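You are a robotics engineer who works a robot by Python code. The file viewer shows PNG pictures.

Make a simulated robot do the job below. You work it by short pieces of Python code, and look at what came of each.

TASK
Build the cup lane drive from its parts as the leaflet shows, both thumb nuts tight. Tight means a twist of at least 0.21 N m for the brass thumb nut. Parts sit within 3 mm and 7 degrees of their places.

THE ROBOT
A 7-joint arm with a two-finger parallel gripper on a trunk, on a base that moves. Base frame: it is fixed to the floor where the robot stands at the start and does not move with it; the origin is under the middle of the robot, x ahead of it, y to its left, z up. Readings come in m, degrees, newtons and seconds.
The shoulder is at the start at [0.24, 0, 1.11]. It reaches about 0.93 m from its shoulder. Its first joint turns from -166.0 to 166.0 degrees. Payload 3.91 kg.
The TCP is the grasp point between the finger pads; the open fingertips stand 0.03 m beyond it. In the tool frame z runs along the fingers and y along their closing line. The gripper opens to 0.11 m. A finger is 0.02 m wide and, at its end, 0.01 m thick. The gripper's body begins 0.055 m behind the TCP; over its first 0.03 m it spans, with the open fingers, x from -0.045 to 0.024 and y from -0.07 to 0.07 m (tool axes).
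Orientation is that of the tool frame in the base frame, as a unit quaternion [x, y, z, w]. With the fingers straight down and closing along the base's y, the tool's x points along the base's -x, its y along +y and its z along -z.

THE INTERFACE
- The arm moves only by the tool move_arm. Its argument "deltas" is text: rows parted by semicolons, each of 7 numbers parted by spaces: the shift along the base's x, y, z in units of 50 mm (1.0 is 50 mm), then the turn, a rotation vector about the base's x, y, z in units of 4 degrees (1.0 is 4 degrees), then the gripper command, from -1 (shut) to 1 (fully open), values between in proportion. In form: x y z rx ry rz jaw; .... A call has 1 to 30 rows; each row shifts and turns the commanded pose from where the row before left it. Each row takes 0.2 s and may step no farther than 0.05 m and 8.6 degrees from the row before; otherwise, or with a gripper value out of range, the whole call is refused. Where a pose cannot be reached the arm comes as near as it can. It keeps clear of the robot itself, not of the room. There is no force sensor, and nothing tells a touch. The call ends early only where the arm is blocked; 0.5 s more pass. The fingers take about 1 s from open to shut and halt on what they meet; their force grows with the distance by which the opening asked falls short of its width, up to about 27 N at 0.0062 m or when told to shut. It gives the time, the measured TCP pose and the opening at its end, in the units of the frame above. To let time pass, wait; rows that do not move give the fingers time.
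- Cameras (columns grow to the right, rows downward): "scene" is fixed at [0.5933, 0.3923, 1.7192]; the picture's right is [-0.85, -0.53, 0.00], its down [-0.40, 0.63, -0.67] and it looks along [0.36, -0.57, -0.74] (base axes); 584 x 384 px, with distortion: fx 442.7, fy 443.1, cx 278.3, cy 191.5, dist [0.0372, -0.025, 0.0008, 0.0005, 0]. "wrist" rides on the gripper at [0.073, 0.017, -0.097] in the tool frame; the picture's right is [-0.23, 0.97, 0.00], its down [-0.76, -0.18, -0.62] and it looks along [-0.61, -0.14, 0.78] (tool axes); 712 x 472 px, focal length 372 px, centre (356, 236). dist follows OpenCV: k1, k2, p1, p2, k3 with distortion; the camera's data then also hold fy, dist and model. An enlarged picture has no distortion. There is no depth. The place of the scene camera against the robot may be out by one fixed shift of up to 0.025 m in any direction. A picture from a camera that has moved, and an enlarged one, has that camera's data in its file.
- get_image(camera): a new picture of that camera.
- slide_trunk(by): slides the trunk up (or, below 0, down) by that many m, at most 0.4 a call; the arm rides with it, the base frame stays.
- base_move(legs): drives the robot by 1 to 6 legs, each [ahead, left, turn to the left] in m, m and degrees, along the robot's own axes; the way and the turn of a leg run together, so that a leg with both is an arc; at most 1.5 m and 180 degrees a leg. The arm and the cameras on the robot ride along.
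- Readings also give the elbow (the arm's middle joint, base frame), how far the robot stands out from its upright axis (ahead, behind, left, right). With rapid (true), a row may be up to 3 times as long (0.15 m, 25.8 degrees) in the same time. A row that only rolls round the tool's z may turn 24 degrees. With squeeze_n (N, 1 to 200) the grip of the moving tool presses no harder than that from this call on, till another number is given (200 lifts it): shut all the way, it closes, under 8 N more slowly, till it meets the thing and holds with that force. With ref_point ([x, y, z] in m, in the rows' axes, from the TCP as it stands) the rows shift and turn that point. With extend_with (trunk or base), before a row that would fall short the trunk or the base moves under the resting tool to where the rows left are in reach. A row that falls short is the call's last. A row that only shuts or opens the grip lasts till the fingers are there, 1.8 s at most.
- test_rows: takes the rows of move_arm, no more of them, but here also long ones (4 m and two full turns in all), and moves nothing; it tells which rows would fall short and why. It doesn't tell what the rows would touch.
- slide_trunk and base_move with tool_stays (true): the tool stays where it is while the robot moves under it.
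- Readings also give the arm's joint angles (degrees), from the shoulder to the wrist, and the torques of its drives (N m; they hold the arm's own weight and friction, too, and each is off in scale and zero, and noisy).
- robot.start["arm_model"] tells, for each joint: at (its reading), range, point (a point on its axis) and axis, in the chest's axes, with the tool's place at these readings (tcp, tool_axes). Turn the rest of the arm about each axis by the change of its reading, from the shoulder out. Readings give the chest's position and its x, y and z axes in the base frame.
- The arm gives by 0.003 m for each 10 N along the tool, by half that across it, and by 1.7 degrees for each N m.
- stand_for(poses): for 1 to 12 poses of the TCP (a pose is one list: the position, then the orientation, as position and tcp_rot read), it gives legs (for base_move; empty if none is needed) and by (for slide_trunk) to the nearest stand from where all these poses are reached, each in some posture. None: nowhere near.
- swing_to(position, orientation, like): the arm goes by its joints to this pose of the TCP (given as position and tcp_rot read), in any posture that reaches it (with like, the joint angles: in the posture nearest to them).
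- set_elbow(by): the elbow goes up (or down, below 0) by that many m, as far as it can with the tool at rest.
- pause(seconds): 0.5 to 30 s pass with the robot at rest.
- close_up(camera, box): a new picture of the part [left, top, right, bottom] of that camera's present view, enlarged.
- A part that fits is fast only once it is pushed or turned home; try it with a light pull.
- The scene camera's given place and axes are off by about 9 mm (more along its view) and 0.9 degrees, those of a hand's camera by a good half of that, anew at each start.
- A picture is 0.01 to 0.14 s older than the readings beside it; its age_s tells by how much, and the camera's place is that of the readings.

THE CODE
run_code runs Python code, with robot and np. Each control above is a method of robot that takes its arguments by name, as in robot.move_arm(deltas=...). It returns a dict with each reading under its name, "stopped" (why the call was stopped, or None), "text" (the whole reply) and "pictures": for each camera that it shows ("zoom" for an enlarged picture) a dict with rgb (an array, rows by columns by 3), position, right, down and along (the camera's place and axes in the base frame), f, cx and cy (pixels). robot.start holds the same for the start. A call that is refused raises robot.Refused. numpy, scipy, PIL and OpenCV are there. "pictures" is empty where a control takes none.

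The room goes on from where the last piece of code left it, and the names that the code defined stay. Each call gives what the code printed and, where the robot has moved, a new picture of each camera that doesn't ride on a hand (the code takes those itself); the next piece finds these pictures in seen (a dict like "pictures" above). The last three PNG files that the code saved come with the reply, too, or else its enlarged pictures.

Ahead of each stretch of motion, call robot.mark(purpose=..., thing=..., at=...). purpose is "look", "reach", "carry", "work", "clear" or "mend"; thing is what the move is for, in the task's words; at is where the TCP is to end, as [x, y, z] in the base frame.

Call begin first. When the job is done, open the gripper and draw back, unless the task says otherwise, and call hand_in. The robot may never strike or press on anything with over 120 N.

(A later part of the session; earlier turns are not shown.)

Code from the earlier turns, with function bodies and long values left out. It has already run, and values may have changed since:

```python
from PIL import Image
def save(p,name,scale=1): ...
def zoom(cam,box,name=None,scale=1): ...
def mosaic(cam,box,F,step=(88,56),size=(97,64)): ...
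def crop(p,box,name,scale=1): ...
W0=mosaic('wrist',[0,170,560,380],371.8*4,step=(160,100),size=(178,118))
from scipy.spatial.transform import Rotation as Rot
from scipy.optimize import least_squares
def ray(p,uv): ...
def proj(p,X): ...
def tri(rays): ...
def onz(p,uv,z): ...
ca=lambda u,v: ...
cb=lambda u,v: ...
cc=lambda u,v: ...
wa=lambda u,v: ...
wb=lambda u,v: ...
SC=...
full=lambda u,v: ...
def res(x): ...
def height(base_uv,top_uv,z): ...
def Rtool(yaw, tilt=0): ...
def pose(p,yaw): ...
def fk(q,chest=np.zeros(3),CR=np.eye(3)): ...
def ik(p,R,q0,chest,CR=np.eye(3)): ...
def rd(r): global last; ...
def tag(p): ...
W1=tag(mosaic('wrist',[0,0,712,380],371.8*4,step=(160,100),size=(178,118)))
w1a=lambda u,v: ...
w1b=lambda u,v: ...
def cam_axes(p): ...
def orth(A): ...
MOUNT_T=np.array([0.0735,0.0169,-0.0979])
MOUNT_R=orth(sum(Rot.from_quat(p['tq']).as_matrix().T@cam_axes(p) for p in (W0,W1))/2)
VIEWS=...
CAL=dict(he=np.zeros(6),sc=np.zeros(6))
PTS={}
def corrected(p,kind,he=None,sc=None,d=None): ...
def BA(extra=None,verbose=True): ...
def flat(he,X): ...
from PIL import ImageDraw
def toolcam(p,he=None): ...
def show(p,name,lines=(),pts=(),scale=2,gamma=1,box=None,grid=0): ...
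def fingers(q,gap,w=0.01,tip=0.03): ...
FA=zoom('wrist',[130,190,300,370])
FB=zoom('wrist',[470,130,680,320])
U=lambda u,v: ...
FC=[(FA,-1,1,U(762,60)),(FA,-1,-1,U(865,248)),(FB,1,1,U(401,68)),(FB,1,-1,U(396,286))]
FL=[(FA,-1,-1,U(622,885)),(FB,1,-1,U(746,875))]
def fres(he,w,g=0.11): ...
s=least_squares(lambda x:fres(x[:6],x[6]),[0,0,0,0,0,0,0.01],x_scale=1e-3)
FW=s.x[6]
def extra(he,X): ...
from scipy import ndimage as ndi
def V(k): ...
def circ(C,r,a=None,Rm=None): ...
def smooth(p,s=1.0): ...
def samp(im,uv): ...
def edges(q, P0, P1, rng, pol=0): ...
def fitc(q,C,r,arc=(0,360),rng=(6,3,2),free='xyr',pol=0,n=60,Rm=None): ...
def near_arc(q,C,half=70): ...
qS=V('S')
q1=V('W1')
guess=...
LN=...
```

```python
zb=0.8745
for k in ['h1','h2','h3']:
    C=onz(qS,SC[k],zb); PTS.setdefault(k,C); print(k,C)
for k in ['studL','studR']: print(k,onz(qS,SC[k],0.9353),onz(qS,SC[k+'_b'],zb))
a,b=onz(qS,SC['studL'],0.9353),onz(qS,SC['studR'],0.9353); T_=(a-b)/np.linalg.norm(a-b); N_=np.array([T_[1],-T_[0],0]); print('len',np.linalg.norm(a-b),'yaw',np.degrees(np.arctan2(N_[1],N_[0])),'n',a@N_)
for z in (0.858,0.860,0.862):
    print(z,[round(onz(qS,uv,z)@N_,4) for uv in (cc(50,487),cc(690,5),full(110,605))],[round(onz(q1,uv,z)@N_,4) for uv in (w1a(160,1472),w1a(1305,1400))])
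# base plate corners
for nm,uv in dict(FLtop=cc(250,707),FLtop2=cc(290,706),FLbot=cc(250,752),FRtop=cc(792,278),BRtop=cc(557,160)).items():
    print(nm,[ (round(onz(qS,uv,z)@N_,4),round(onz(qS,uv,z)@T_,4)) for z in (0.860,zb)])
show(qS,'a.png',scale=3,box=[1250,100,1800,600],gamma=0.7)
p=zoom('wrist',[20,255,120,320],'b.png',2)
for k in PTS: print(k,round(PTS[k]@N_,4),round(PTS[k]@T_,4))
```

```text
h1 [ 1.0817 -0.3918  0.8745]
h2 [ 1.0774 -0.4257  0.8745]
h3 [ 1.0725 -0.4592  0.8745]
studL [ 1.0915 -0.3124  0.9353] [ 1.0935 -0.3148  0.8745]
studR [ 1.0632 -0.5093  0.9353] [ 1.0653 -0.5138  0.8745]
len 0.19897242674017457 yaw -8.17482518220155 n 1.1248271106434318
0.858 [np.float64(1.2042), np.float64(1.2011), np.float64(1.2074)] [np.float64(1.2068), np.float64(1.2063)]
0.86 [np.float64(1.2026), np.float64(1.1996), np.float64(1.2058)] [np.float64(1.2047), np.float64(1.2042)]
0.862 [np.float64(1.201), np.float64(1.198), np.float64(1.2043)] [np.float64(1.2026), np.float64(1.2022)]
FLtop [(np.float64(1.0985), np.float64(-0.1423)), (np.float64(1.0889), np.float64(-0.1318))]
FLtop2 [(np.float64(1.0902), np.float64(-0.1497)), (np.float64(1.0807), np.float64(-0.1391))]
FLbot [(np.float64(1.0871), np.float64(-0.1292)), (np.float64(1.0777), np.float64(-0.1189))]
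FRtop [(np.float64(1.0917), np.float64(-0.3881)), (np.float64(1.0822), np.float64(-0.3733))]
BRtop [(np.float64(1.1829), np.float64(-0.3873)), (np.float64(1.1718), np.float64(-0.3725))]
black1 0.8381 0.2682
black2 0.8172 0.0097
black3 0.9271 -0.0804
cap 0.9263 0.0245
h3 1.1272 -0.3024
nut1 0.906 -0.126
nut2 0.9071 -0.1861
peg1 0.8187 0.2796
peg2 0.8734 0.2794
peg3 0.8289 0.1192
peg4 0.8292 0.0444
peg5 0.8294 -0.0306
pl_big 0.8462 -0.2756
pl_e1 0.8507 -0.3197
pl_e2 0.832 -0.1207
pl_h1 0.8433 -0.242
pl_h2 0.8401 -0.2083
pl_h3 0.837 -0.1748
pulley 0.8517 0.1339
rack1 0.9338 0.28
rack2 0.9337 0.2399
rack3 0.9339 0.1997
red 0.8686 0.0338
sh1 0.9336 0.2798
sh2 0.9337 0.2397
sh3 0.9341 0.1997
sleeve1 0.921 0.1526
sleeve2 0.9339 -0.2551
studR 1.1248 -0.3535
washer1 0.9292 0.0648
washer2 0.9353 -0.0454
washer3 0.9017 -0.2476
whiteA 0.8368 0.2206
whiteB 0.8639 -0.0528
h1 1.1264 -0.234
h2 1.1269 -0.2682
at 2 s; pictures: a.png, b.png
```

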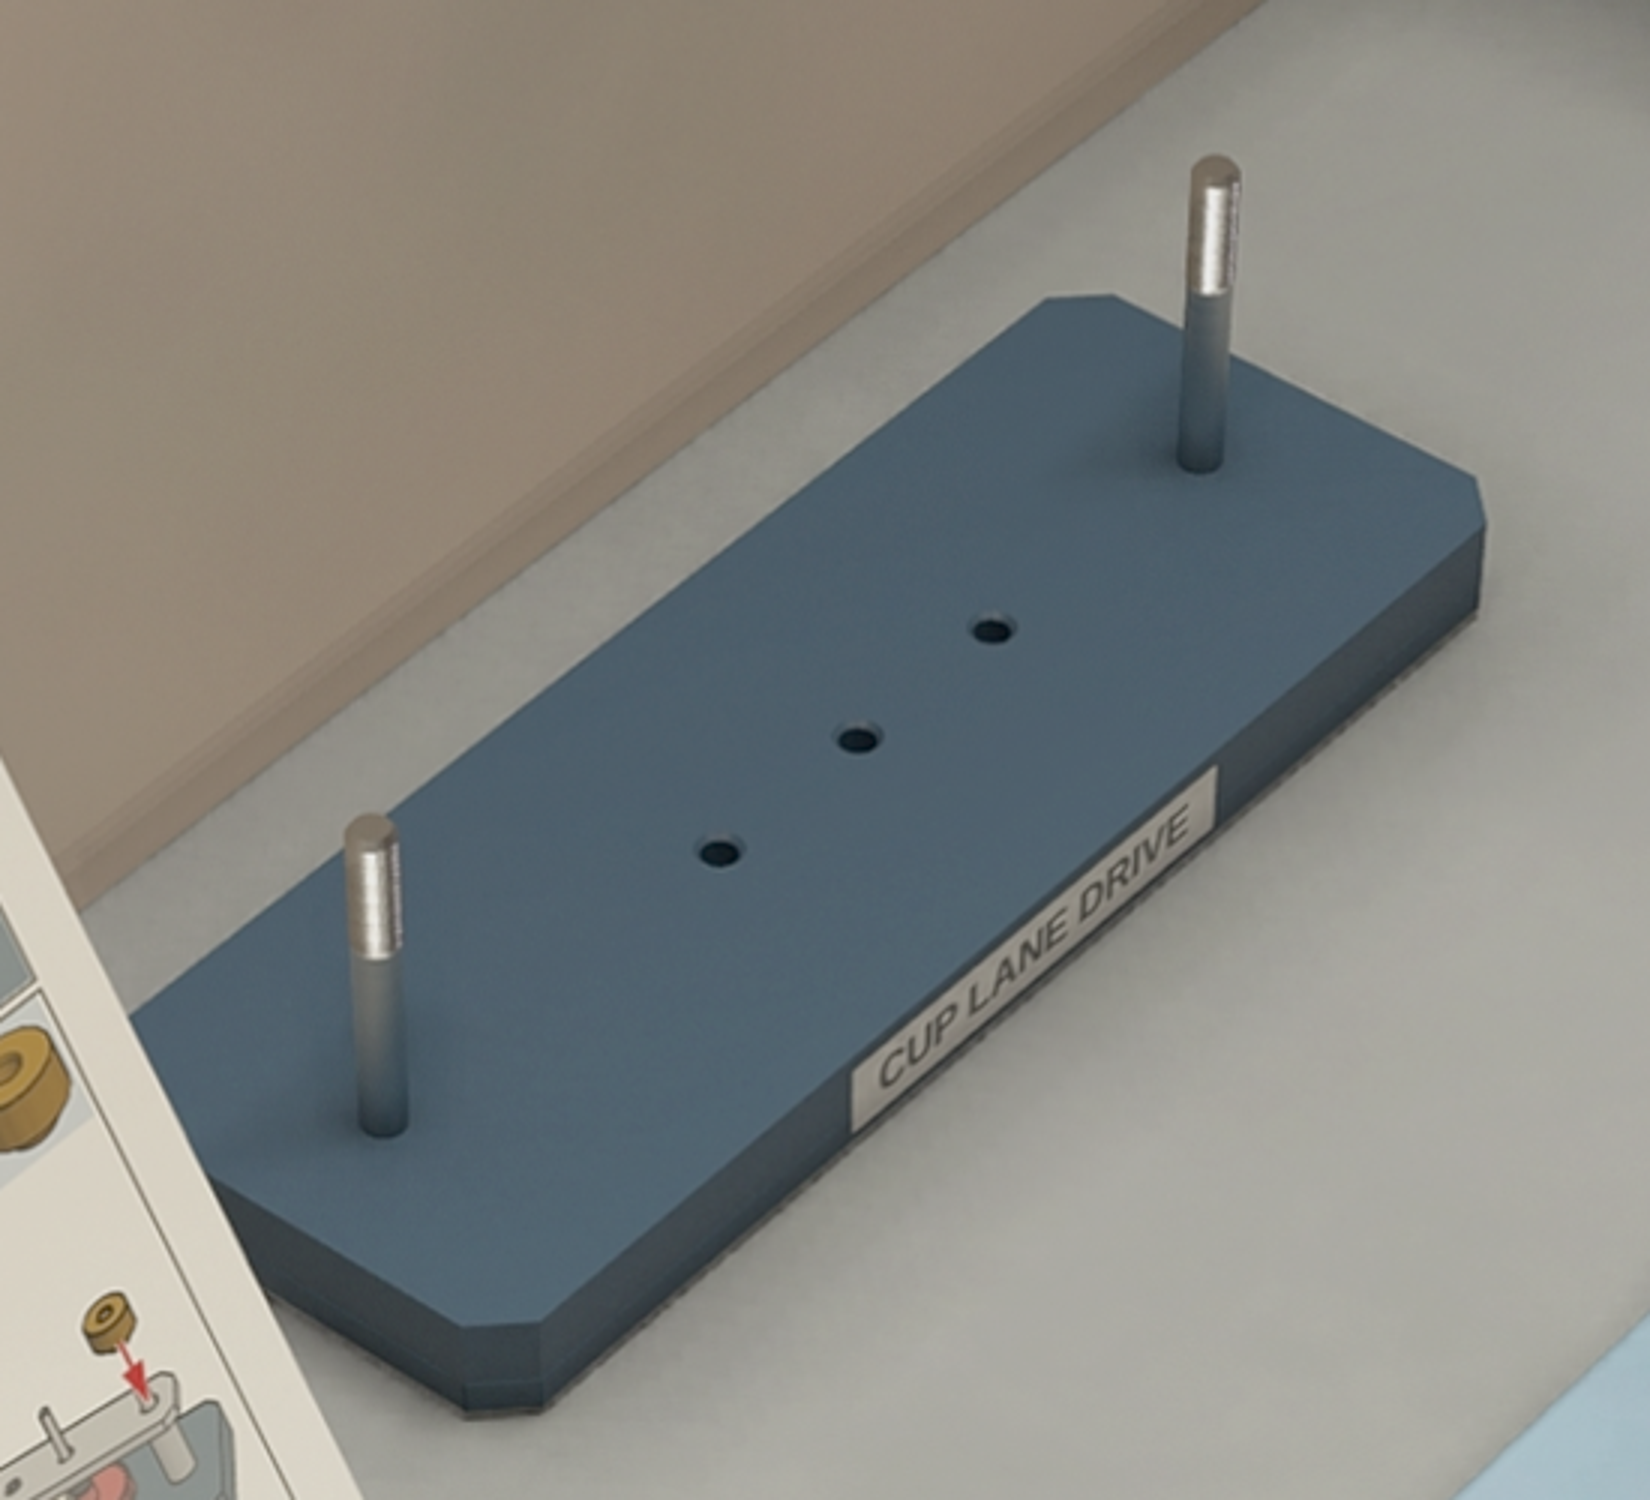

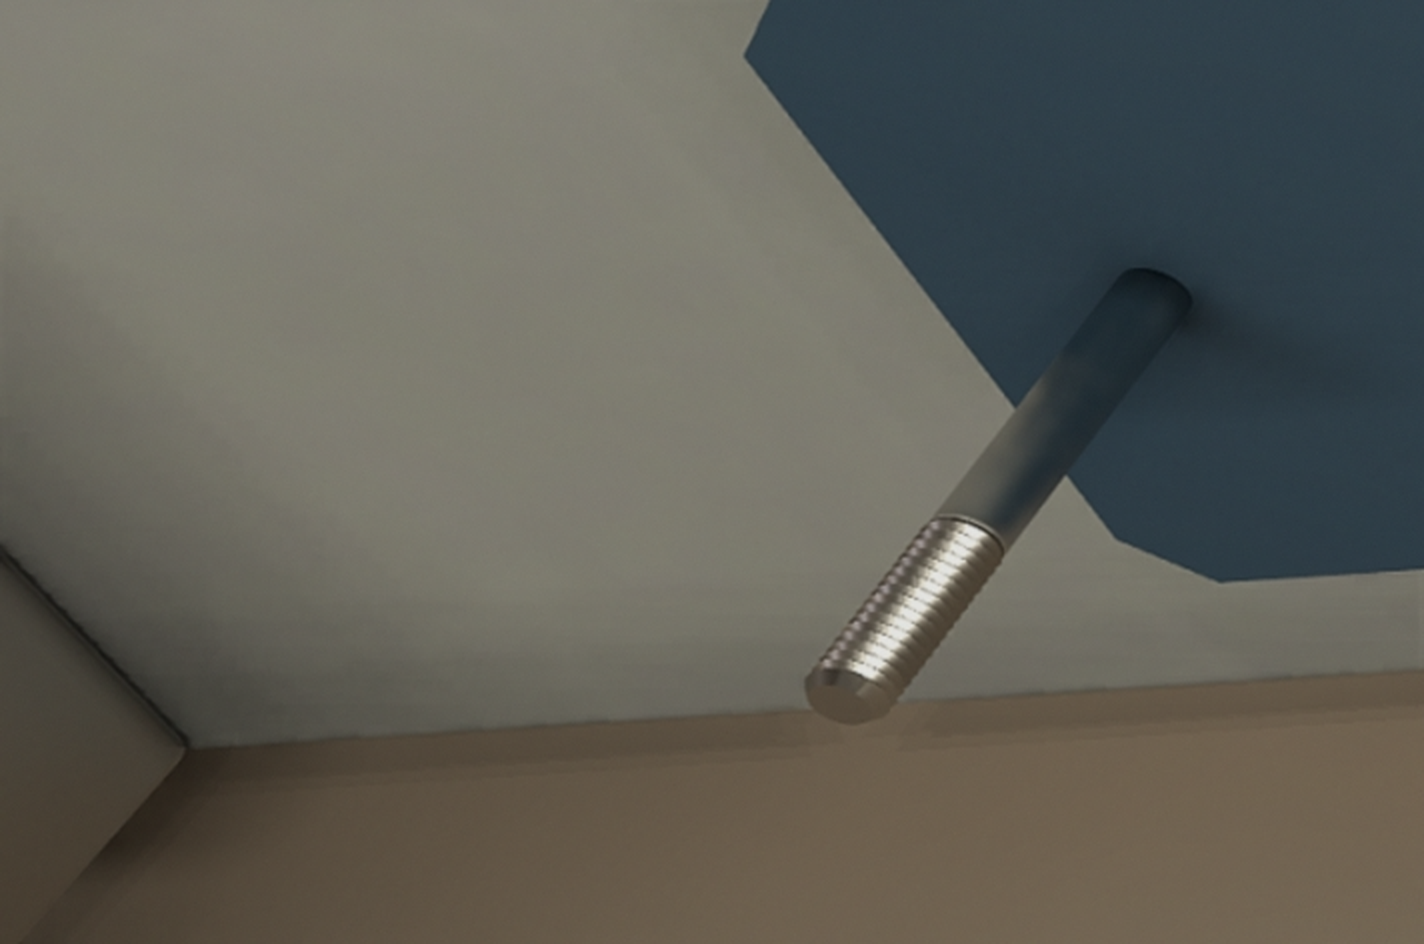

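```python
YAW0=np.degrees(np.arctan2(N_[1],N_[0]))
chest=np.array(last['chest position'])
qn=np.array(last['joint angles'])
tgt=np.r_[PTS['sh1'][:2],1.03]
qa,e=ik(tgt,Rtool(YAW0),qn,chest); print(qa.round(0),e)
qf=qa.copy(); qf[4]+=180; qf[5]*=-1; qf[6]+=180; qf,e=ik(tgt,Rtool(YAW0),qf,chest); print(qf.round(0),e)
p0=fk(qn,chest)[0]
for s in np.linspace(0,1,13):
    t,R,pts=fk(qn+(qf-qn)*s,chest); tip=t+R[:,2]*0.03; cam=t+R@[0.09,0.02,-0.1]
    d=(tgt-p0)/np.linalg.norm(tgt-p0)
    print(round(s,2),t,'off',np.linalg.norm(np.cross(t-p0,d)).round(3),'tip n',(tip@N_).round(3),'cam',cam,'z',R[:,2])
for nm,p in [('b1',[0.868,0.146,0.90]),('plate',[0.8,-0.33,0.90]),('studL',[1.092,-0.313,0.95]),('studR',[1.063,-0.51,0.93]),('studRhi',[1.063,-0.51,1.02])]:
    q,e=ik(np.array(p),Rtool(YAW0),qf,chest); print(nm,q.round(0),round(e,2))
```

```text
[ 17. 103. -83.  99. -76.  95. -88.] 0.0009507009544884593
[ 17. 103. -83.  99. 104. -95.  92.] 4.3177883490841396e-07
0.0 [ 0.8404 -0.0463  1.1926] off 0.0 tip n 0.838 cam [ 0.7504 -0.0263  1.2926] z [ 0.0005  0.0018 -1.    ]
0.08 [0.8095 0.028  1.2009] off 0.074 tip n 0.789 cam [0.7533 0.0321 1.3246] z [-0.2291  0.3118 -0.9221]
0.17 [0.7852 0.0933 1.2369] off 0.15 tip n 0.749 cam [0.7773 0.0784 1.3719] z [-0.4229  0.5719 -0.7029]
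0.25 [0.7822 0.146  1.29  ] off 0.218 tip n 0.735 cam [0.8287 0.1093 1.4125] z [-0.5089  0.7651 -0.3945]
0.33 [0.8081 0.1858 1.3436] off 0.273 tip n 0.756 cam [0.8991 0.1266 1.4255] z [-0.4494  0.8899 -0.0784]
0.42 [0.8608 0.2142 1.38  ] off 0.312 tip n 0.81 cam [0.9692 0.1347 1.401 ] z [-0.2536  0.9541  0.159 ]
0.5 [0.9296 0.2332 1.3855] off 0.331 tip n 0.884 cam [1.0178 0.1381 1.3445] z [0.0258 0.9676 0.2511]
0.58 [0.9978 0.2435 1.3549] off 0.324 tip n 0.958 cam [1.0326 0.14   1.2739] z [0.309  0.9354 0.1718]
0.67 [1.0486 0.2449 1.2927] off 0.29 tip n 1.015 cam [1.0151 0.1427 1.2095] z [ 0.514   0.8559 -0.0572]
0.75 [1.0699 0.2359 1.2118] off 0.23 tip n 1.04 cam [0.9776 0.1476 1.1649] z [ 0.5817  0.723  -0.3727]
0.83 [1.0578 0.2154 1.1302] off 0.151 tip n 1.029 cam [0.9361 0.1558 1.1422] z [ 0.4939  0.5321 -0.6877]
0.92 [1.0181 0.1839 1.0655] off 0.07 tip n 0.989 cam [0.9017 0.1665 1.1338] z [ 0.2784  0.2861 -0.9169]
1.0 [0.9639 0.1442 1.03  ] off 0.0 tip n 0.934 cam [0.8776 0.1768 1.13  ] z [-0.  0. -1.]
b1 [ 17.  94. -93. 118.  92. -85. 108.] 0.0
plate [106.  96. -93. 139.  91. -84.  41.] 0.0
studL [ 60.  95. -89.  86.  95. -91.  33.] 0.0
studR [ 69.  94. -92.  68.  94. -90.   6.] 0.0
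studRhi [ 68.  99. -85.  64.  96. -98.   5.] 0.0
at 2 s; pictures: none, as the robot has not moved
```

```python
tgt=np.array([0.90,0.10,1.13])
qf,e=ik(tgt,Rtool(YAW0),qf,chest); print(qf.round(0),e)
robot.mark(purpose='reach',thing='short shaft',at=[0.964,0.144,0.93])
try:
    r=rd(robot.swing_to(position=list(tgt),orientation=list(Rtool(YAW0).as_quat()),like=list(map(float,qf)))); print(r['text'])
except robot.Refused as ex: print('refused',ex)
```

```text
[  24.  110.  -70.  107.  115. -102.   97.] 0.0003715919884017538
t 8.0 p [0.8995, 0.1002, 1.1301] q [0.071, 0.997, -0.002, 0.0] gap 0.11 stop None
  J [23.5, 107.8, -68.6, 107.0, 114.0, -104.1, 98.0] T [-0.26, 14.92, 7.52, -2.62, 0.14, 0.03, -0.06]
clock: 8.0
position: [0.8995, 0.1002, 1.1301]
tcp_rot: [0.071, 0.997, -0.002, 0.0]
finger_gap: 0.11
joint angles: [23.5, 107.8, -68.6, 107.0, 114.0, -104.1, 98.0]
joint torques: [-0.26, 14.92, 7.52, -2.62, 0.14, 0.03, -0.06]
elbow: [0.8666, -0.2438, 1.2332]
trunk travel left (down, up): [-0.625, 0.057]
robot x, y, heading: [0.3043, -0.1401, -0.2]
stands out: [0.657, 0.34, 0.34, 0.34]
chest position: [0.443, -0.1408, 1.1123]
chest axes: [[1.0, -0.0015, 0.0001], [0.0015, 1.0, -0.0001], [-0.0001, 0.0001, 1.0]]
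at 8 s; pictures: scene
```

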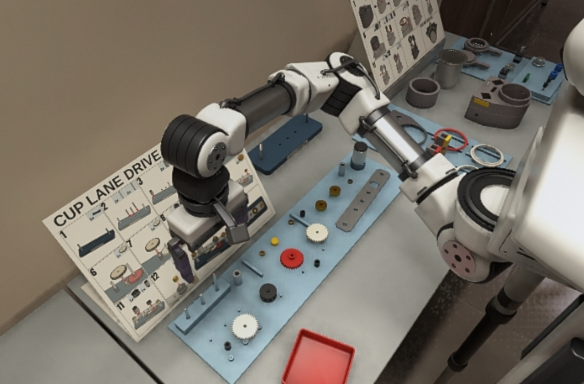

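```python
CIRC=dict(whiteA=0.0031,whiteB=0.0031,black1=0.0062,black2=0.0062,black3=0.0062,sleeve1=0.0087,sleeve2=0.0087,pulley=0.0177,nut1=0.0137,nut2=0.0137,washer1=0.0065,washer2=0.0065,washer3=0.0065,
  pl_e1=0.0062,pl_e2=0.0062,pl_big=0.0128,pl_h1=0.005,pl_h2=0.005,pl_h3=0.005,rack1=0.0042,rack2=0.0042,rack3=0.0042,red=0.0061,h1=0.0042,h2=0.0042,h3=0.0042,sh1=0.0029,sh2=0.0029,sh3=0.0029)
def wview(name,box=(0,0,712,380),F=371.8*4):
    p=tag(mosaic('wrist',list(box),F,step=(160,100),size=(178,118))); smooth(p)
    VIEWS[name]=dict(p=p,kind='wrist',obs={}); return V(name)
def occluded(q,X,gap):
    # ray from camera to X against fingers and body, in tool frame
    Rt,t=q['Rt'],q['t']; o=Rt.T@(q['position']-t); x=Rt.T@(X-t)
    P=o+(x-o)*np.linspace(0,1,400)[:,None]
    f=(np.abs(P[:,0])<0.0105)&(np.abs(P[:,1])>gap/2-0.0005)&(np.abs(P[:,1])<gap/2+0.017)&(P[:,2]<0.031)&(P[:,2]>-0.06)
    b=(np.abs(P[:,0])<0.026)&(np.abs(P[:,1])<0.06)&(P[:,2]<-0.052)&(P[:,2]>-0.1)
    return (f|b).any()
def autoobs(name,keys=None,rng=(7,3,2),free='xy',verbose=True,maxe=0.45):
    q=V(name); v=VIEWS[name]; H,W=q['rgb'].shape[:2]; out=[]
    for k in (keys or CIRC):
        if k not in CIRC: continue
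        r=CIRC[k]; C=PTS[k]
        if (C-q['position'])@q['along']<0.03: continue
        u=proj(q,circ(C,r*1.2))
        if u.min()<8 or u[:,0].max()>W-8 or u[:,1].max()>H-8: continue
        if v['kind']=='wrist' and any(occluded(q,X,v['p'].get('gap',0.11)) for X in circ(C,r)[::9]): continue
        try: C2,r2,e,n=fitc(q,C,r,free=free,rng=rng)
        except Exception as ex: continue
        ok=e<maxe and n>35
        if ok: v['obs'][k]=proj(q,C2)
        if verbose: print(k,((C2-C)*1000)[:2].round(2),round(r2*1000,2),round(e,2),n,'' if ok else 'REJ')
        out.append((proj(q,circ(C2,r2)),'lime' if ok else 'red'))
    return out
q2=wview('W2')
LN=autoobs('W2',free='xyr')
show(q2,'a.png',LN,scale=0.65)
```

```text
whiteA [-1.34  0.16] 3.17 0.13 60 
whiteB [-1.36 -0.28] 3.11 0.14 60 
black2 [-1.45 -0.68] 6.14 0.24 44 
black3 [-0.94 -0.61] 6.4 0.15 59 
sleeve1 [-0.9   0.01] 8.64 0.17 60 
pulley [-1.22 -0.19] 17.75 0.28 56 
nut1 [-1.12  0.85] 13.73 0.25 50 
washer1 [-1.4  -0.09] 6.67 0.16 60 
washer2 [-1.52 -0.43] 6.59 0.18 51 
rack1 [-1.07  0.35] 4.41 0.14 46 
rack2 [-0.98  0.26] 4.42 0.12 45 
rack3 [-1.09  0.24] 4.43 0.16 45 
red [-1.01 -0.09] 6.43 0.29 56 
h1 [-0.71 -0.56] 2.64 0.34 60 
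h2 [-1.19 -0.21] 2.67 0.35 60 
h3 [-1.02 -0.82] 2.55 0.4 57 
sh1 [-0.99 -0.38] 2.31 0.36 45 
sh2 [-0.42  0.17] 2.51 0.37 50 
sh3 [-0.62  0.45] 2.46 0.36 49
at 8 s; pictures: a.png
```

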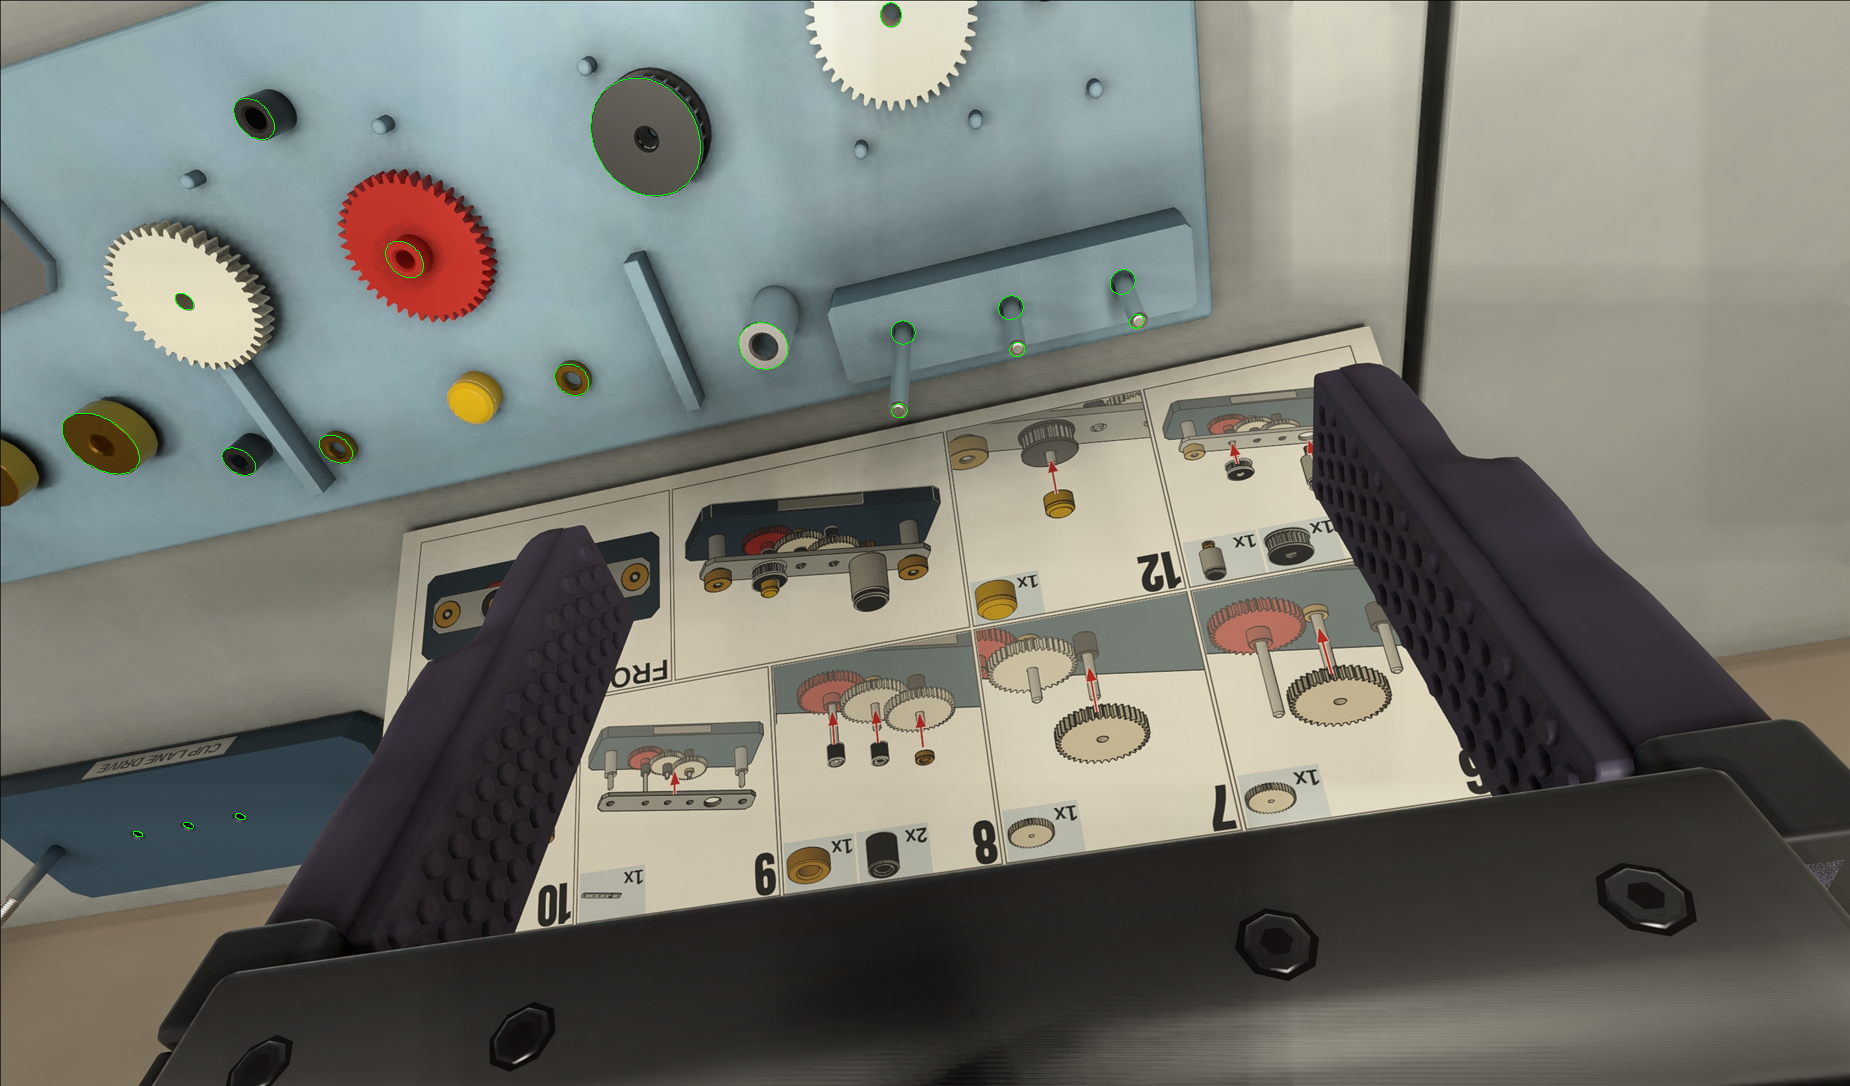

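```python
CIRC.update(rack1=0.0044,rack2=0.0044,rack3=0.0044,washer1=0.0066,washer2=0.0066,washer3=0.0066)
for k in ('sh1','sh2','sh3','h1','h2','h3'): CIRC.pop(k); VIEWS['W2']['obs'].pop(k,None)
BA(extra,False)
for it in range(2):
    for k in VIEWS: autoobs(k,free='xyr',rng=(3,2),verbose=False)
    BA(extra,it==1)
for k in ('rack1','rack2','rack3','sh1','sh2','sh3','h3','studR','washer1','washer3'): print(k,PTS[k])
# ---- motion helpers
CMD=dict(p=np.array([0.90,0.10,1.13]),R=Rtool(YAW0),g=0.11)
def jaw(g): return float(np.clip(g/0.055-1,-1,1))
def rows_from(poses):
    p,R=CMD['p'],CMD['R']; rows=[]
    for (p2,R2,g2) in poses:
        rows.append(np.r_[(p2-p)/0.05,np.degrees((R2*R.inv()).as_rotvec())/4,jaw(g2)]); p,R=p2,R2
    return rows
def fmt(rows): return '; '.join(' '.join('%.5f'%v for v in r) for r in rows)
def run(poses,test=False,**kw):
    out=None
    if test:
        print(robot.test_rows(deltas=fmt(rows_from(poses)[:30]))['text']); return
    for i in range(0,len(poses),30):
        ch=poses[i:i+30]; out=robot.move_arm(deltas=fmt(rows_from(ch)),**kw)
        CMD.update(p=np.array(ch[-1][0]),R=ch[-1][1],g=ch[-1][2]); rd(out)
        e=np.array(out['position'])-CMD['p']; er=np.degrees((Rot.from_quat(out['tcp_rot'])*CMD['R'].inv()).as_rotvec())
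        print('  err mm',(e*1000).round(1),'deg',er.round(2))
        if out['stopped']: print(out['text']); break
    return out
def yaw_of(R):
    x=R.as_matrix()[:,0]; return np.degrees(np.arctan2(-x[1],-x[0]))
def path(wps,yaw=None,g=None,vmax=0.045,acc=0.018,vend=0.004,blend=0.03,wmax=8.0,yawspan=(0.1,0.9),gspan=(0.0,0.8),start=None,R1=None):
    """flowing path through waypoints (corners rounded), turning and setting the jaws on the way"""
    p0,Ra,g0=start if start else (CMD['p'],CMD['R'],CMD['g'])
    P=[np.array(p0,float)]+[np.array(w,float) for w in wps]; pts=[P[0]]
    for i in range(1,len(P)-1):
        a,b,c=P[i-1],P[i],P[i+1]; la,lc=np.linalg.norm(b-a),np.linalg.norm(c-b)
        bl=blend[i-1] if np.ndim(blend) else blend
        da=min(bl,la*(0.5 if i>1 else 0.9)); dc=min(bl,lc*(0.5 if i<len(P)-2 else 0.9))
        s=b+(a-b)/la*da; e=b+(c-b)/lc*dc
        pts+=[(1-u)**2*s+2*u*(1-u)*b+u*u*e for u in np.linspace(0,1,12)]
    pts.append(P[-1]); pts=np.array(pts); S=np.r_[0,np.cumsum(np.linalg.norm(np.diff(pts,axis=0),axis=1))]; Ltot=S[-1]
    y0=yaw_of(Ra); dy=0 if yaw is None else yaw-y0
    if R1 is None: R1=Rot.from_euler('z',dy,degrees=True)*Ra
    rest=(Rot.from_euler('z',-dy,degrees=True)*R1*Ra.inv()).as_rotvec()
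    ss=np.linspace(0,Ltot,600)
    v=np.minimum(vmax,np.minimum(np.sqrt(0.006**2+2*acc*ss),np.sqrt(vend**2+2*acc*0.6*(Ltot-ss))))
    if abs(dy)>1e-6:
        vy=wmax*Ltot*(yawspan[1]-yawspan[0])/abs(dy); m=(ss>=yawspan[0]*Ltot-1e-9)&(ss<=yawspan[1]*Ltot+1e-9); v=np.where(m,np.minimum(v,vy),v)
    tt=np.r_[0,np.cumsum(np.diff(ss)/(0.5*(v[1:]+v[:-1])))]; n=max(1,int(np.ceil(tt[-1]))); sk=np.interp(np.linspace(0,tt[-1],n+1)[1:],tt,ss)
    out=[]; g1=g0 if g is None else g
    for s in sk:
        u=s/Ltot; a=np.clip((u-yawspan[0])/(yawspan[1]-yawspan[0]),0,1); b=np.clip((u-gspan[0])/(gspan[1]-gspan[0]),0,1)
        out.append((np.array([np.interp(s,S,pts[:,k]) for k in range(3)]),Rot.from_euler('z',dy*a,degrees=True)*Rot.from_rotvec(rest*a)*Ra,g0+(g1-g0)*b))
    return out
h=np.r_[PTS['sh1'][:2],0.920+0.03+0.012]
ps=path([h+[0,0,0.04],h],g=0.022); print(len(ps)); run(ps)
```

```text
he [ 4.43 -1.05  2.17  0.26  0.01  0.11] +- [0.35 0.34 0.44 0.08 0.16 0.14]
sc [  4.86  -3.35 -16.17   0.39  -0.01  -0.4 ] +- [2.54 2.01 2.26 0.11 0.18 0.15]
S rms 0.42 worst pl_e1 1.07 
W0 rms 0.44 worst pl_e1 1.04 [-1.   -1.82  0.01  0.03 -0.04  0.  ]
W1 rms 0.42 worst pl_e1 1.51 [-0.31  0.29  0.18 -0.03  0.05  0.  ]
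W2 rms 0.25 worst black2 0.53 [ 0.37 -0.18 -0.17 -0.01 -0.04  0.01]
rack1 [0.9633 0.1445 0.8855]
rack2 [0.9577 0.1048 0.8856]
rack3 [0.9522 0.0652 0.8857]
sh1 [0.963  0.1444 0.9209]
sh2 [0.9575 0.1047 0.9209]
sh3 [0.9522 0.0652 0.947 ]
h3 [ 1.0744 -0.4605  0.8727]
studR [ 1.0649 -0.5112  0.9339]
washer1 [ 0.9284 -0.0674  0.8699]
washer3 [ 0.8572 -0.3715  0.8699]
7
t 9.8 p [0.9641, 0.1438, 0.9623] q [0.07, 0.998, 0.001, 0.002] gap 0.0221 stop None
  J [16.8, 95.6, -86.2, 101.6, 96.0, -92.5, 93.1] T [0.19, 17.22, 8.49, -0.38, -0.04, 0.16, 0.0]
  err mm [ 1.1 -0.6  0.3] deg [ 0.1  -0.24  0.15]
at 10 s; pictures: scene
```

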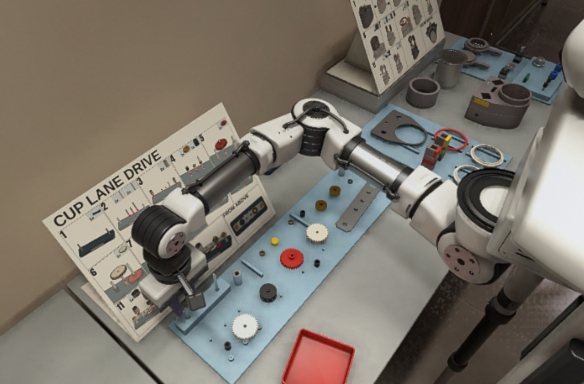

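```python
q3=wview('W3')
print('cam-derived tcp',q3['t'],np.degrees((Rot.from_matrix(q3['Rt'])*CMD['R'].inv()).as_rotvec()))
LN=autoobs('W3',free='xyr',rng=(14,5,2))
LN+=[(l,'cyan') for l in fingers(toolcam(q3),0.0221,FW)]
LN+=[(proj(q3,circ(PTS[k],0.003)),'red') for k in('sh1','sh2','sh3')]
show(q3,'a.png',LN,scale=0.65)
```

```text
cam-derived tcp [0.9627 0.1422 0.9622] [ 0.038  -0.1889 -0.0285]
sleeve1 [ 0.22 -2.1 ] 8.99 0.26 59 
rack1 [ 0.24 -1.94] 4.46 0.17 50 
rack2 [ 0.28 -1.99] 4.45 0.14 47 
rack3 [ 0.25 -1.34] 3.74 0.23 22 REJ
at 10 s; pictures: a.png
```

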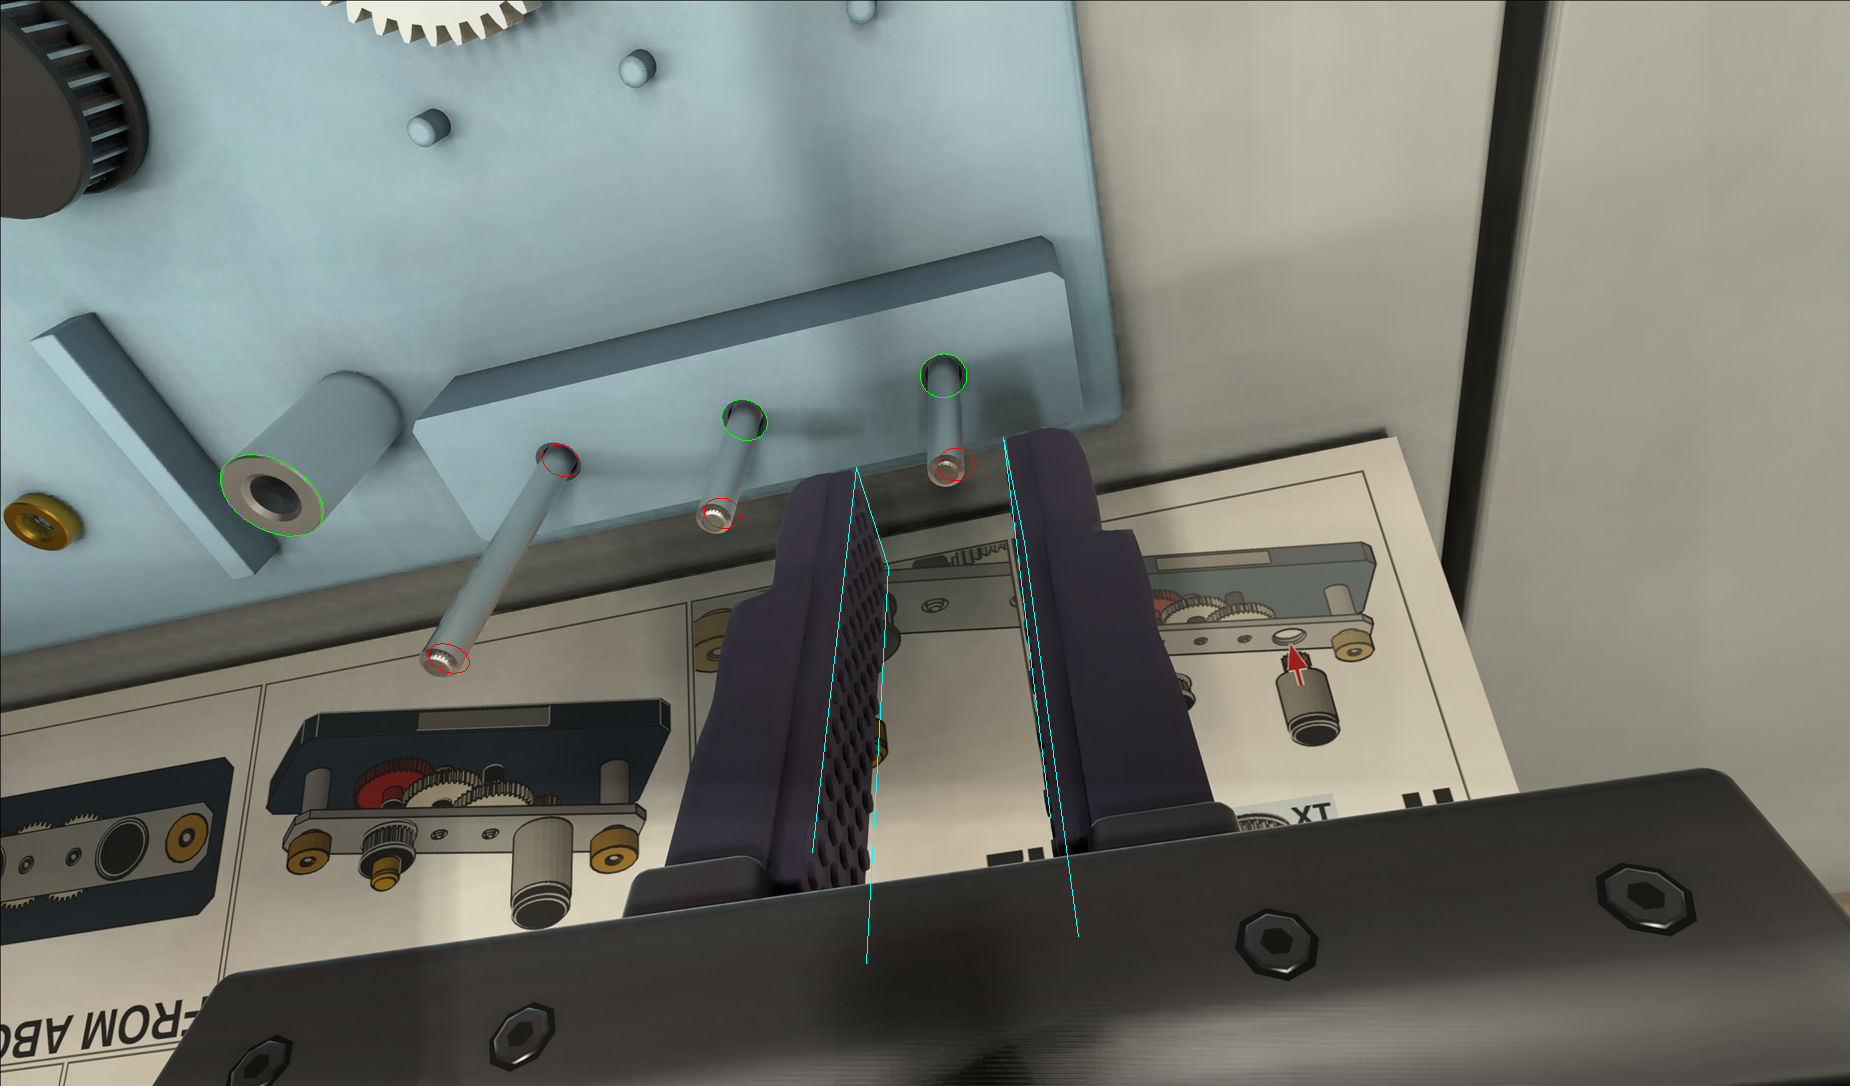

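```python
def setpose(p,t,R):
    Rm=R.as_matrix(); A=Rm@MOUNT_R; p.update(position=t+Rm@MOUNT_T,right=A[:,0],down=A[:,1],along=A[:,2])
def blendpose(p,cmd=None,wc=0.6,wr=0.2):
    if 'raw' not in p: p['raw']=(np.array(p['position']),orth(cam_axes(p)))
    o,A=p['raw']; Rc=A@MOUNT_R.T; tc=o-Rc@MOUNT_T
    t=(tc+p['tp'])/2; R=Rot.concatenate([Rot.from_matrix(Rc),Rot.from_quat(p['tq'])]).mean()
    if cmd is not None:
        p['cmd']=(np.array(cmd[0]),cmd[1]); t=wc*cmd[0]+(1-wc)*t; R=Rot.concatenate([cmd[1],R]).mean([wr,1-wr])
    setpose(p,t,R); return p
blendpose(W0); blendpose(W1); blendpose(VIEWS['W2']['p'],(np.array([0.9,0.1,1.13]),Rtool(YAW0))); blendpose(VIEWS['W3']['p'],(CMD['p'],CMD['R']))
VIEWS['W0']['sig']=(0.0012,0.1);VIEWS['W1']['sig']=(0.0008,0.1)
def wview(name,box=(0,0,712,380),F=371.8*4):
    p=tag(mosaic('wrist',list(box),F,step=(160,100),size=(178,118))); smooth(p); blendpose(p,(CMD['p'],CMD['R']))
    VIEWS[name]=dict(p=p,kind='wrist',obs={},px=1.0); return V(name)
d=lambda u,v:np.array([u,v])/0.65
VIEWS['W3']['px']=1.2
show(q3,'a.png',scale=2,box=[580,500,1560,1100])
BA(extra)
q3=V('W3'); LN=autoobs('W3',free='xyr',rng=(5,3,2))
def intool(q,X): return q['Rt'].T@(np.asarray(X)-q['t'])
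print(q3['t'],intool(q3,PTS['rack1'])*1000,intool(q3,PTS['sh1'])*1000)
```

```text
he [ 4.44 -0.7   2.3   0.32 -0.03  0.25] +- [0.29 0.3  0.4  0.08 0.12 0.12]
sc [  5.64  -1.47 -17.51   0.29  -0.05  -0.5 ] +- [2.29 1.57 1.87 0.1  0.15 0.13]
S rms 0.42 worst pl_e1 0.97 
W0 rms 0.45 worst pl_e1 1.12 [-0.38 -0.95 -0.1   0.03 -0.03  0.04]
W1 rms 0.41 worst pl_e1 1.49 [-0.32  0.94  0.23 -0.05  0.05  0.01]
W2 rms 0.25 worst black2 0.56 [ 0.25 -0.37  0.04 -0.02 -0.02 -0.03]
W3 rms 0.13 worst rack1 0.15 [-0.06  0.19 -0.1   0.01  0.   -0.01]
sleeve1 [ 0.01 -0.01] 8.98 0.23 60 
rack1 [-0.02 -0.01] 4.45 0.16 49 
rack2 [ 0.02 -0.01] 4.44 0.16 47 
rack3 [ 0.03 -0.06] 4.44 0.18 45 
[0.9631 0.144  0.962 ] [-0.4791  0.4846 76.414 ] [-0.2698  0.5018 41.0503]
at 10 s; pictures: a.png
```

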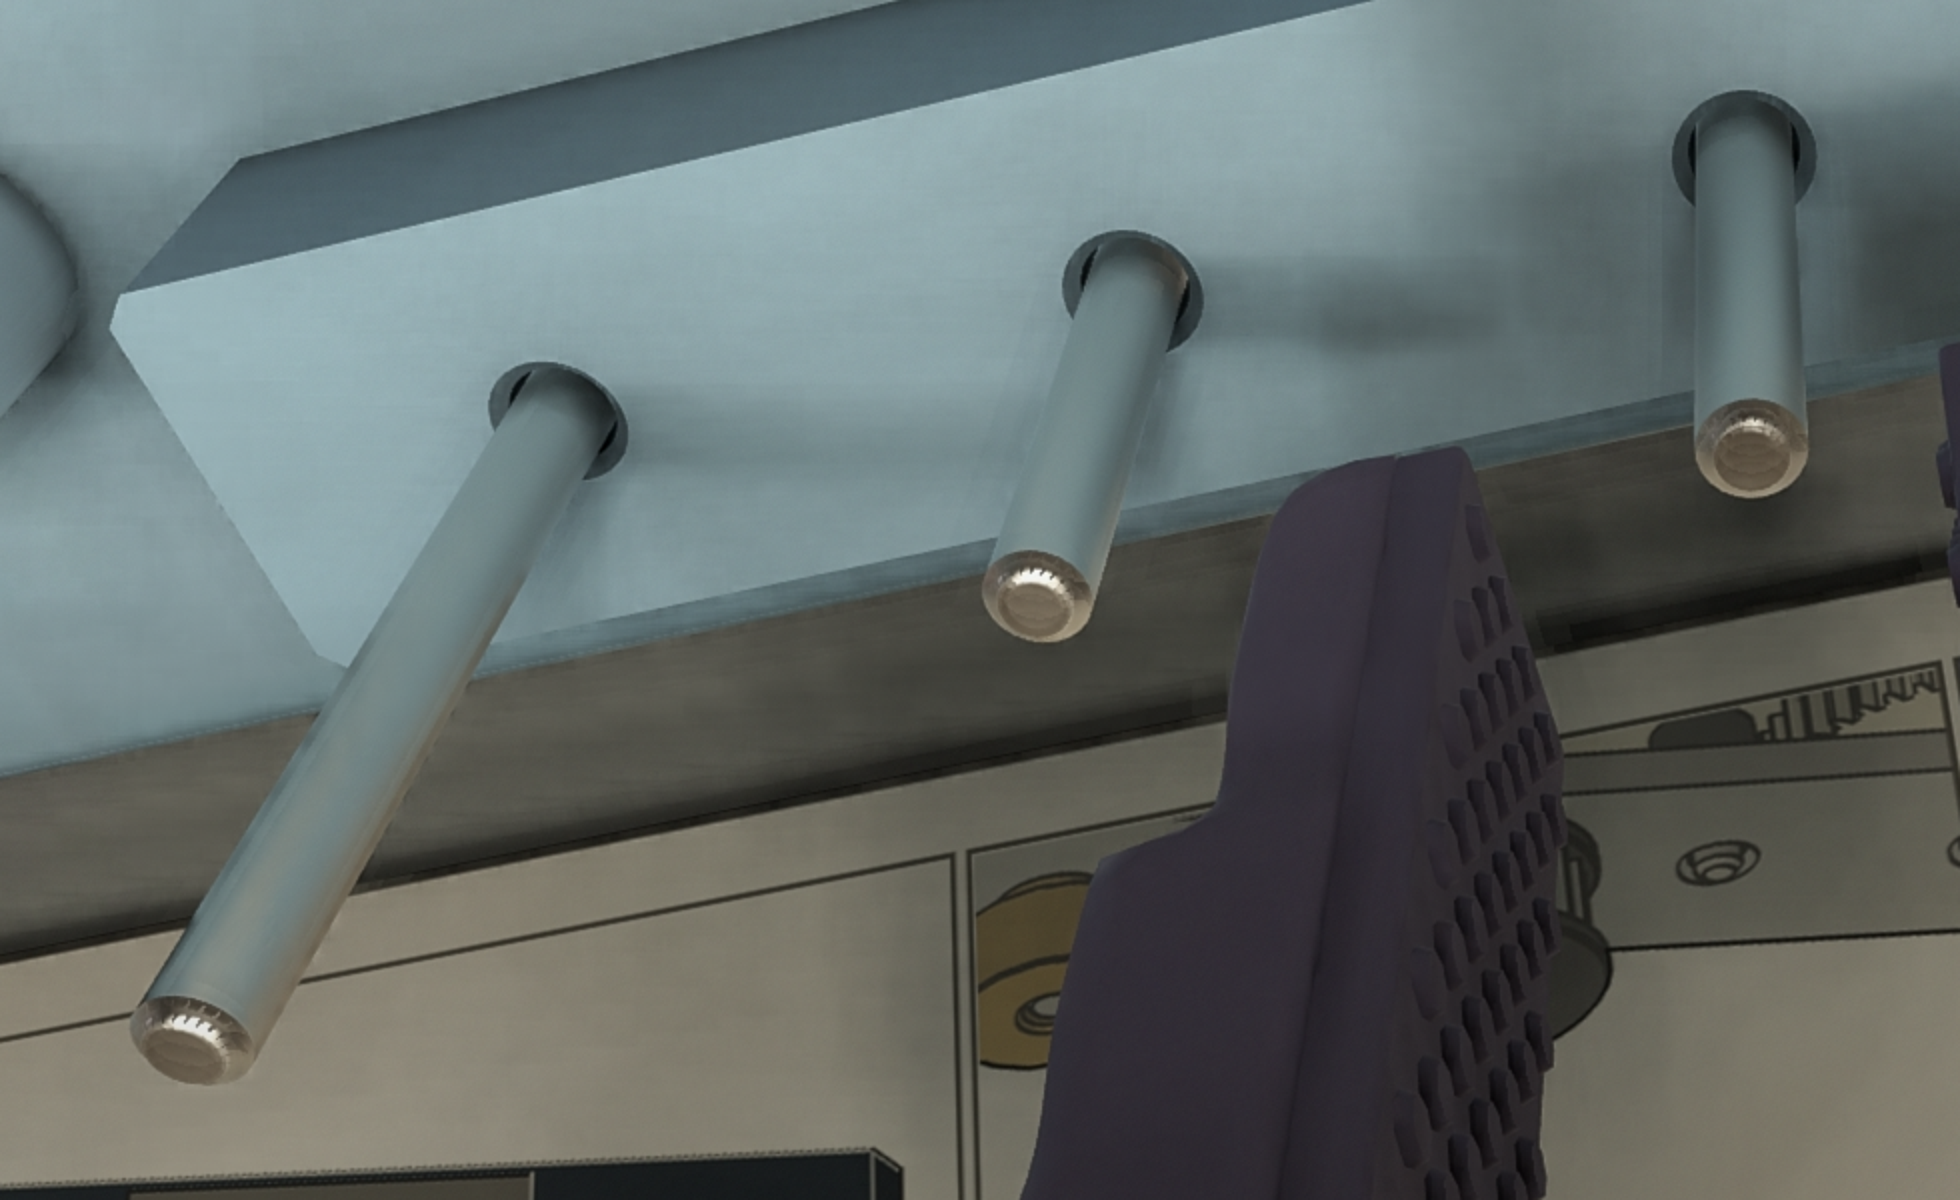

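```python
def D2(u,v,o,s): return np.array([o[0]+(u+0.5)/s-0.5,o[1]+(v+0.5)/s-0.5])
VIEWS['W3']['obs'].update(sh1=D2(1751,455,(580,500),2),sh2=D2(1036,607,(580,500),2),sh3=D2(186,1051,(580,500),2))
BA(extra,False); q3=V('W3'); print(intool(q3,PTS['sh1'])*1000,PTS['sh1'],PTS['sh2'],PTS['sh3'])
def NT(n,t,z): return n*N_+t*T_+[0,0,z]
def nt(p): return np.array([p@N_,p@T_,p[2]])
def hold(g,n=1): return [(CMD['p'].copy(),CMD['R'],g)]*n
def then(ps,g,n=1): return ps+[(ps[-1][0],ps[-1][1],g)]*n
dxy=(PTS['sh1']+PTS['rack1'])/2-q3['t']; dxy[2]=0; print(dxy*1000)
G=CMD['p']+dxy; G[2]=PTS['sh1'][2]+0.010
ps=then(path([G],g=0.014,gspan=(0.3,1)),0.0); print(len(ps)); run(ps)
def wz(box,name=None):
    p=tag(zoom('wrist',box)); smooth(p); blendpose(p,(CMD['p'],CMD['R'])); return corrected(p,'wrist')
q=wz([280,110,440,216]); tq=toolcam(q)
show(q,'a.png',[(l,'cyan') for l in fingers(tq,last['finger_gap'],FW)]+[proj(q,circ(PTS['rack1'],0.0044))],scale=2)
```

```text
[-0.3138  0.5132 40.3491] [0.9636 0.1445 0.9216] [0.9582 0.1048 0.9216] [0.9526 0.0653 0.9477]
[0.6347 0.5071 0.    ]
4
t 11.4 p [0.9637, 0.1445, 0.9315] q [0.07, 0.998, 0.001, 0.002] gap 0.0045 stop None
  J [16.9, 94.4, -88.9, 101.9, 94.3, -90.1, 93.1] T [0.16, 17.36, 8.74, -0.13, 0.08, -0.07, -0.05]
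  err mm [ 0.1 -0.5 -0.1] deg [ 0.1  -0.24  0.15]
at 11 s; pictures: scene, a.png
```

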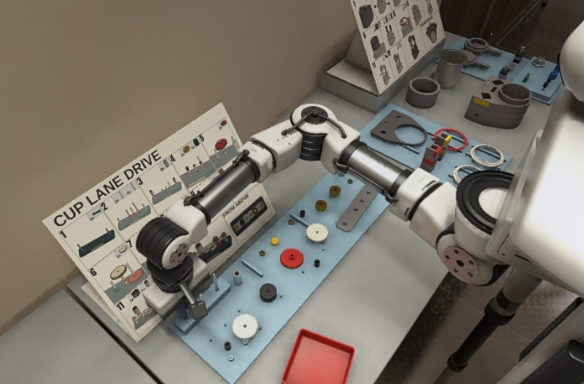

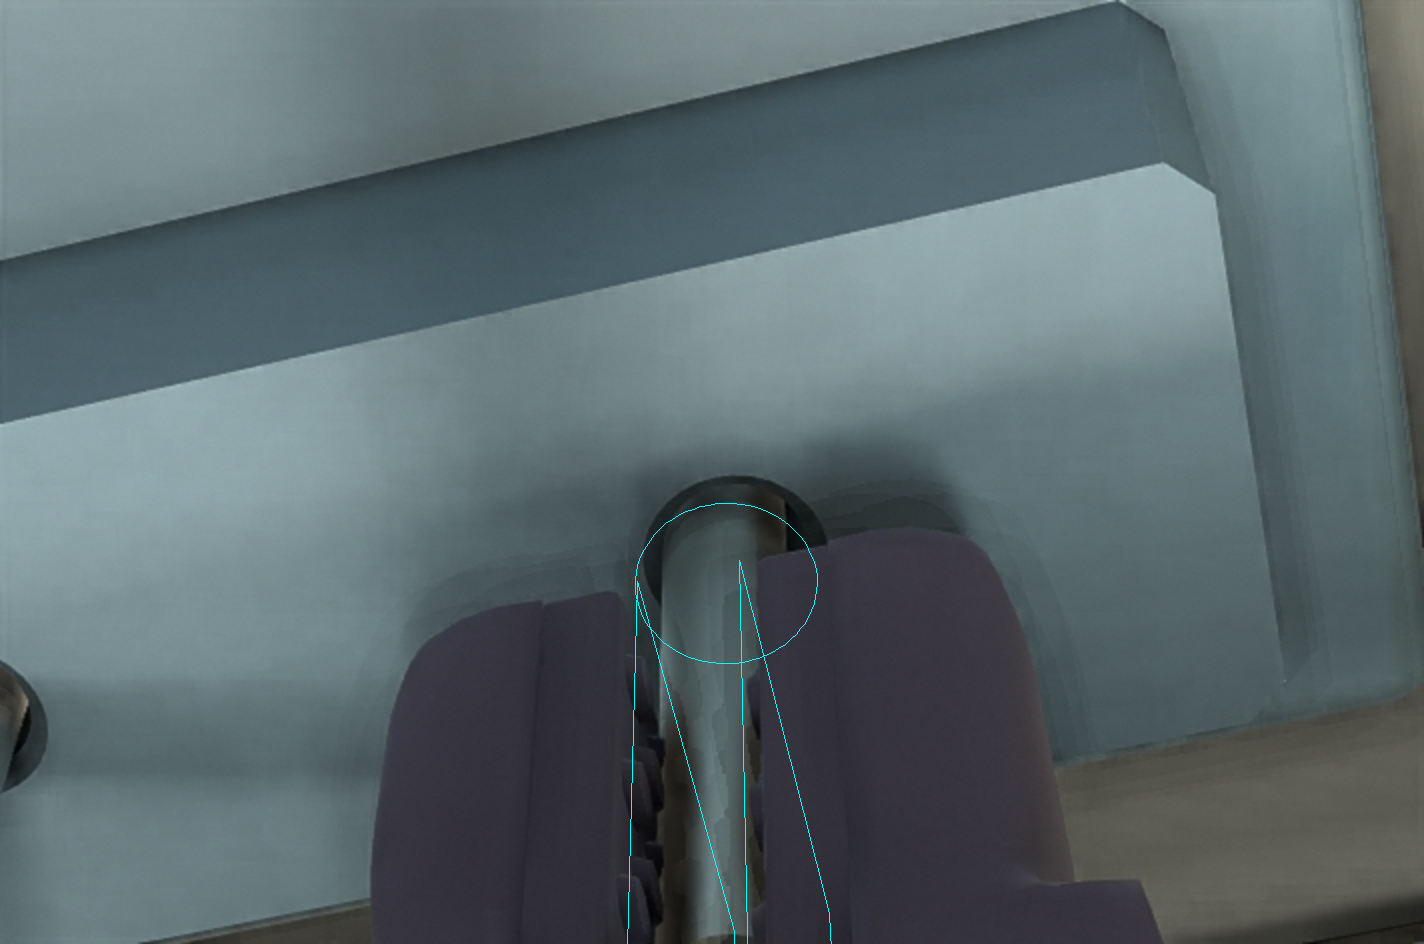

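```python
q4=wview('W4')
p=VIEWS['W4']['p']; o,A=p['raw']; Rc=A@MOUNT_R.T; print('camtcp',o-Rc@MOUNT_T,np.degrees((Rot.from_matrix(Rc)*CMD['R'].inv()).as_rotvec()),'blend',q4['t'],'cmd',CMD['p'])
LN=autoobs('W4',free='xyr',rng=(16,5,2))
LN+=[(proj(q4,circ(PTS[k],0.002)),'red') for k in('sh1','sh2','sh3')]+[(proj(q4,circ(PTS[k],CIRC[k])),'cyan') for k in('rack1','rack2','rack3','sleeve1')]
show(q4,'a.png',LN,scale=1.2,box=[100,200,1700,1350])
```

```text
camtcp [0.9633 0.145  0.9315] [ 0.0657 -0.1973  0.016 ] blend [0.9636 0.1449 0.9315] cmd [0.9636 0.145  0.9316]
sleeve1 [-0.97  0.64] 9.09 0.58 33 REJ
rack2 [-1.11  1.17] 4.41 0.1 47 
rack3 [-1.03  1.36] 4.41 0.2 46
at 11 s; pictures: a.png
```

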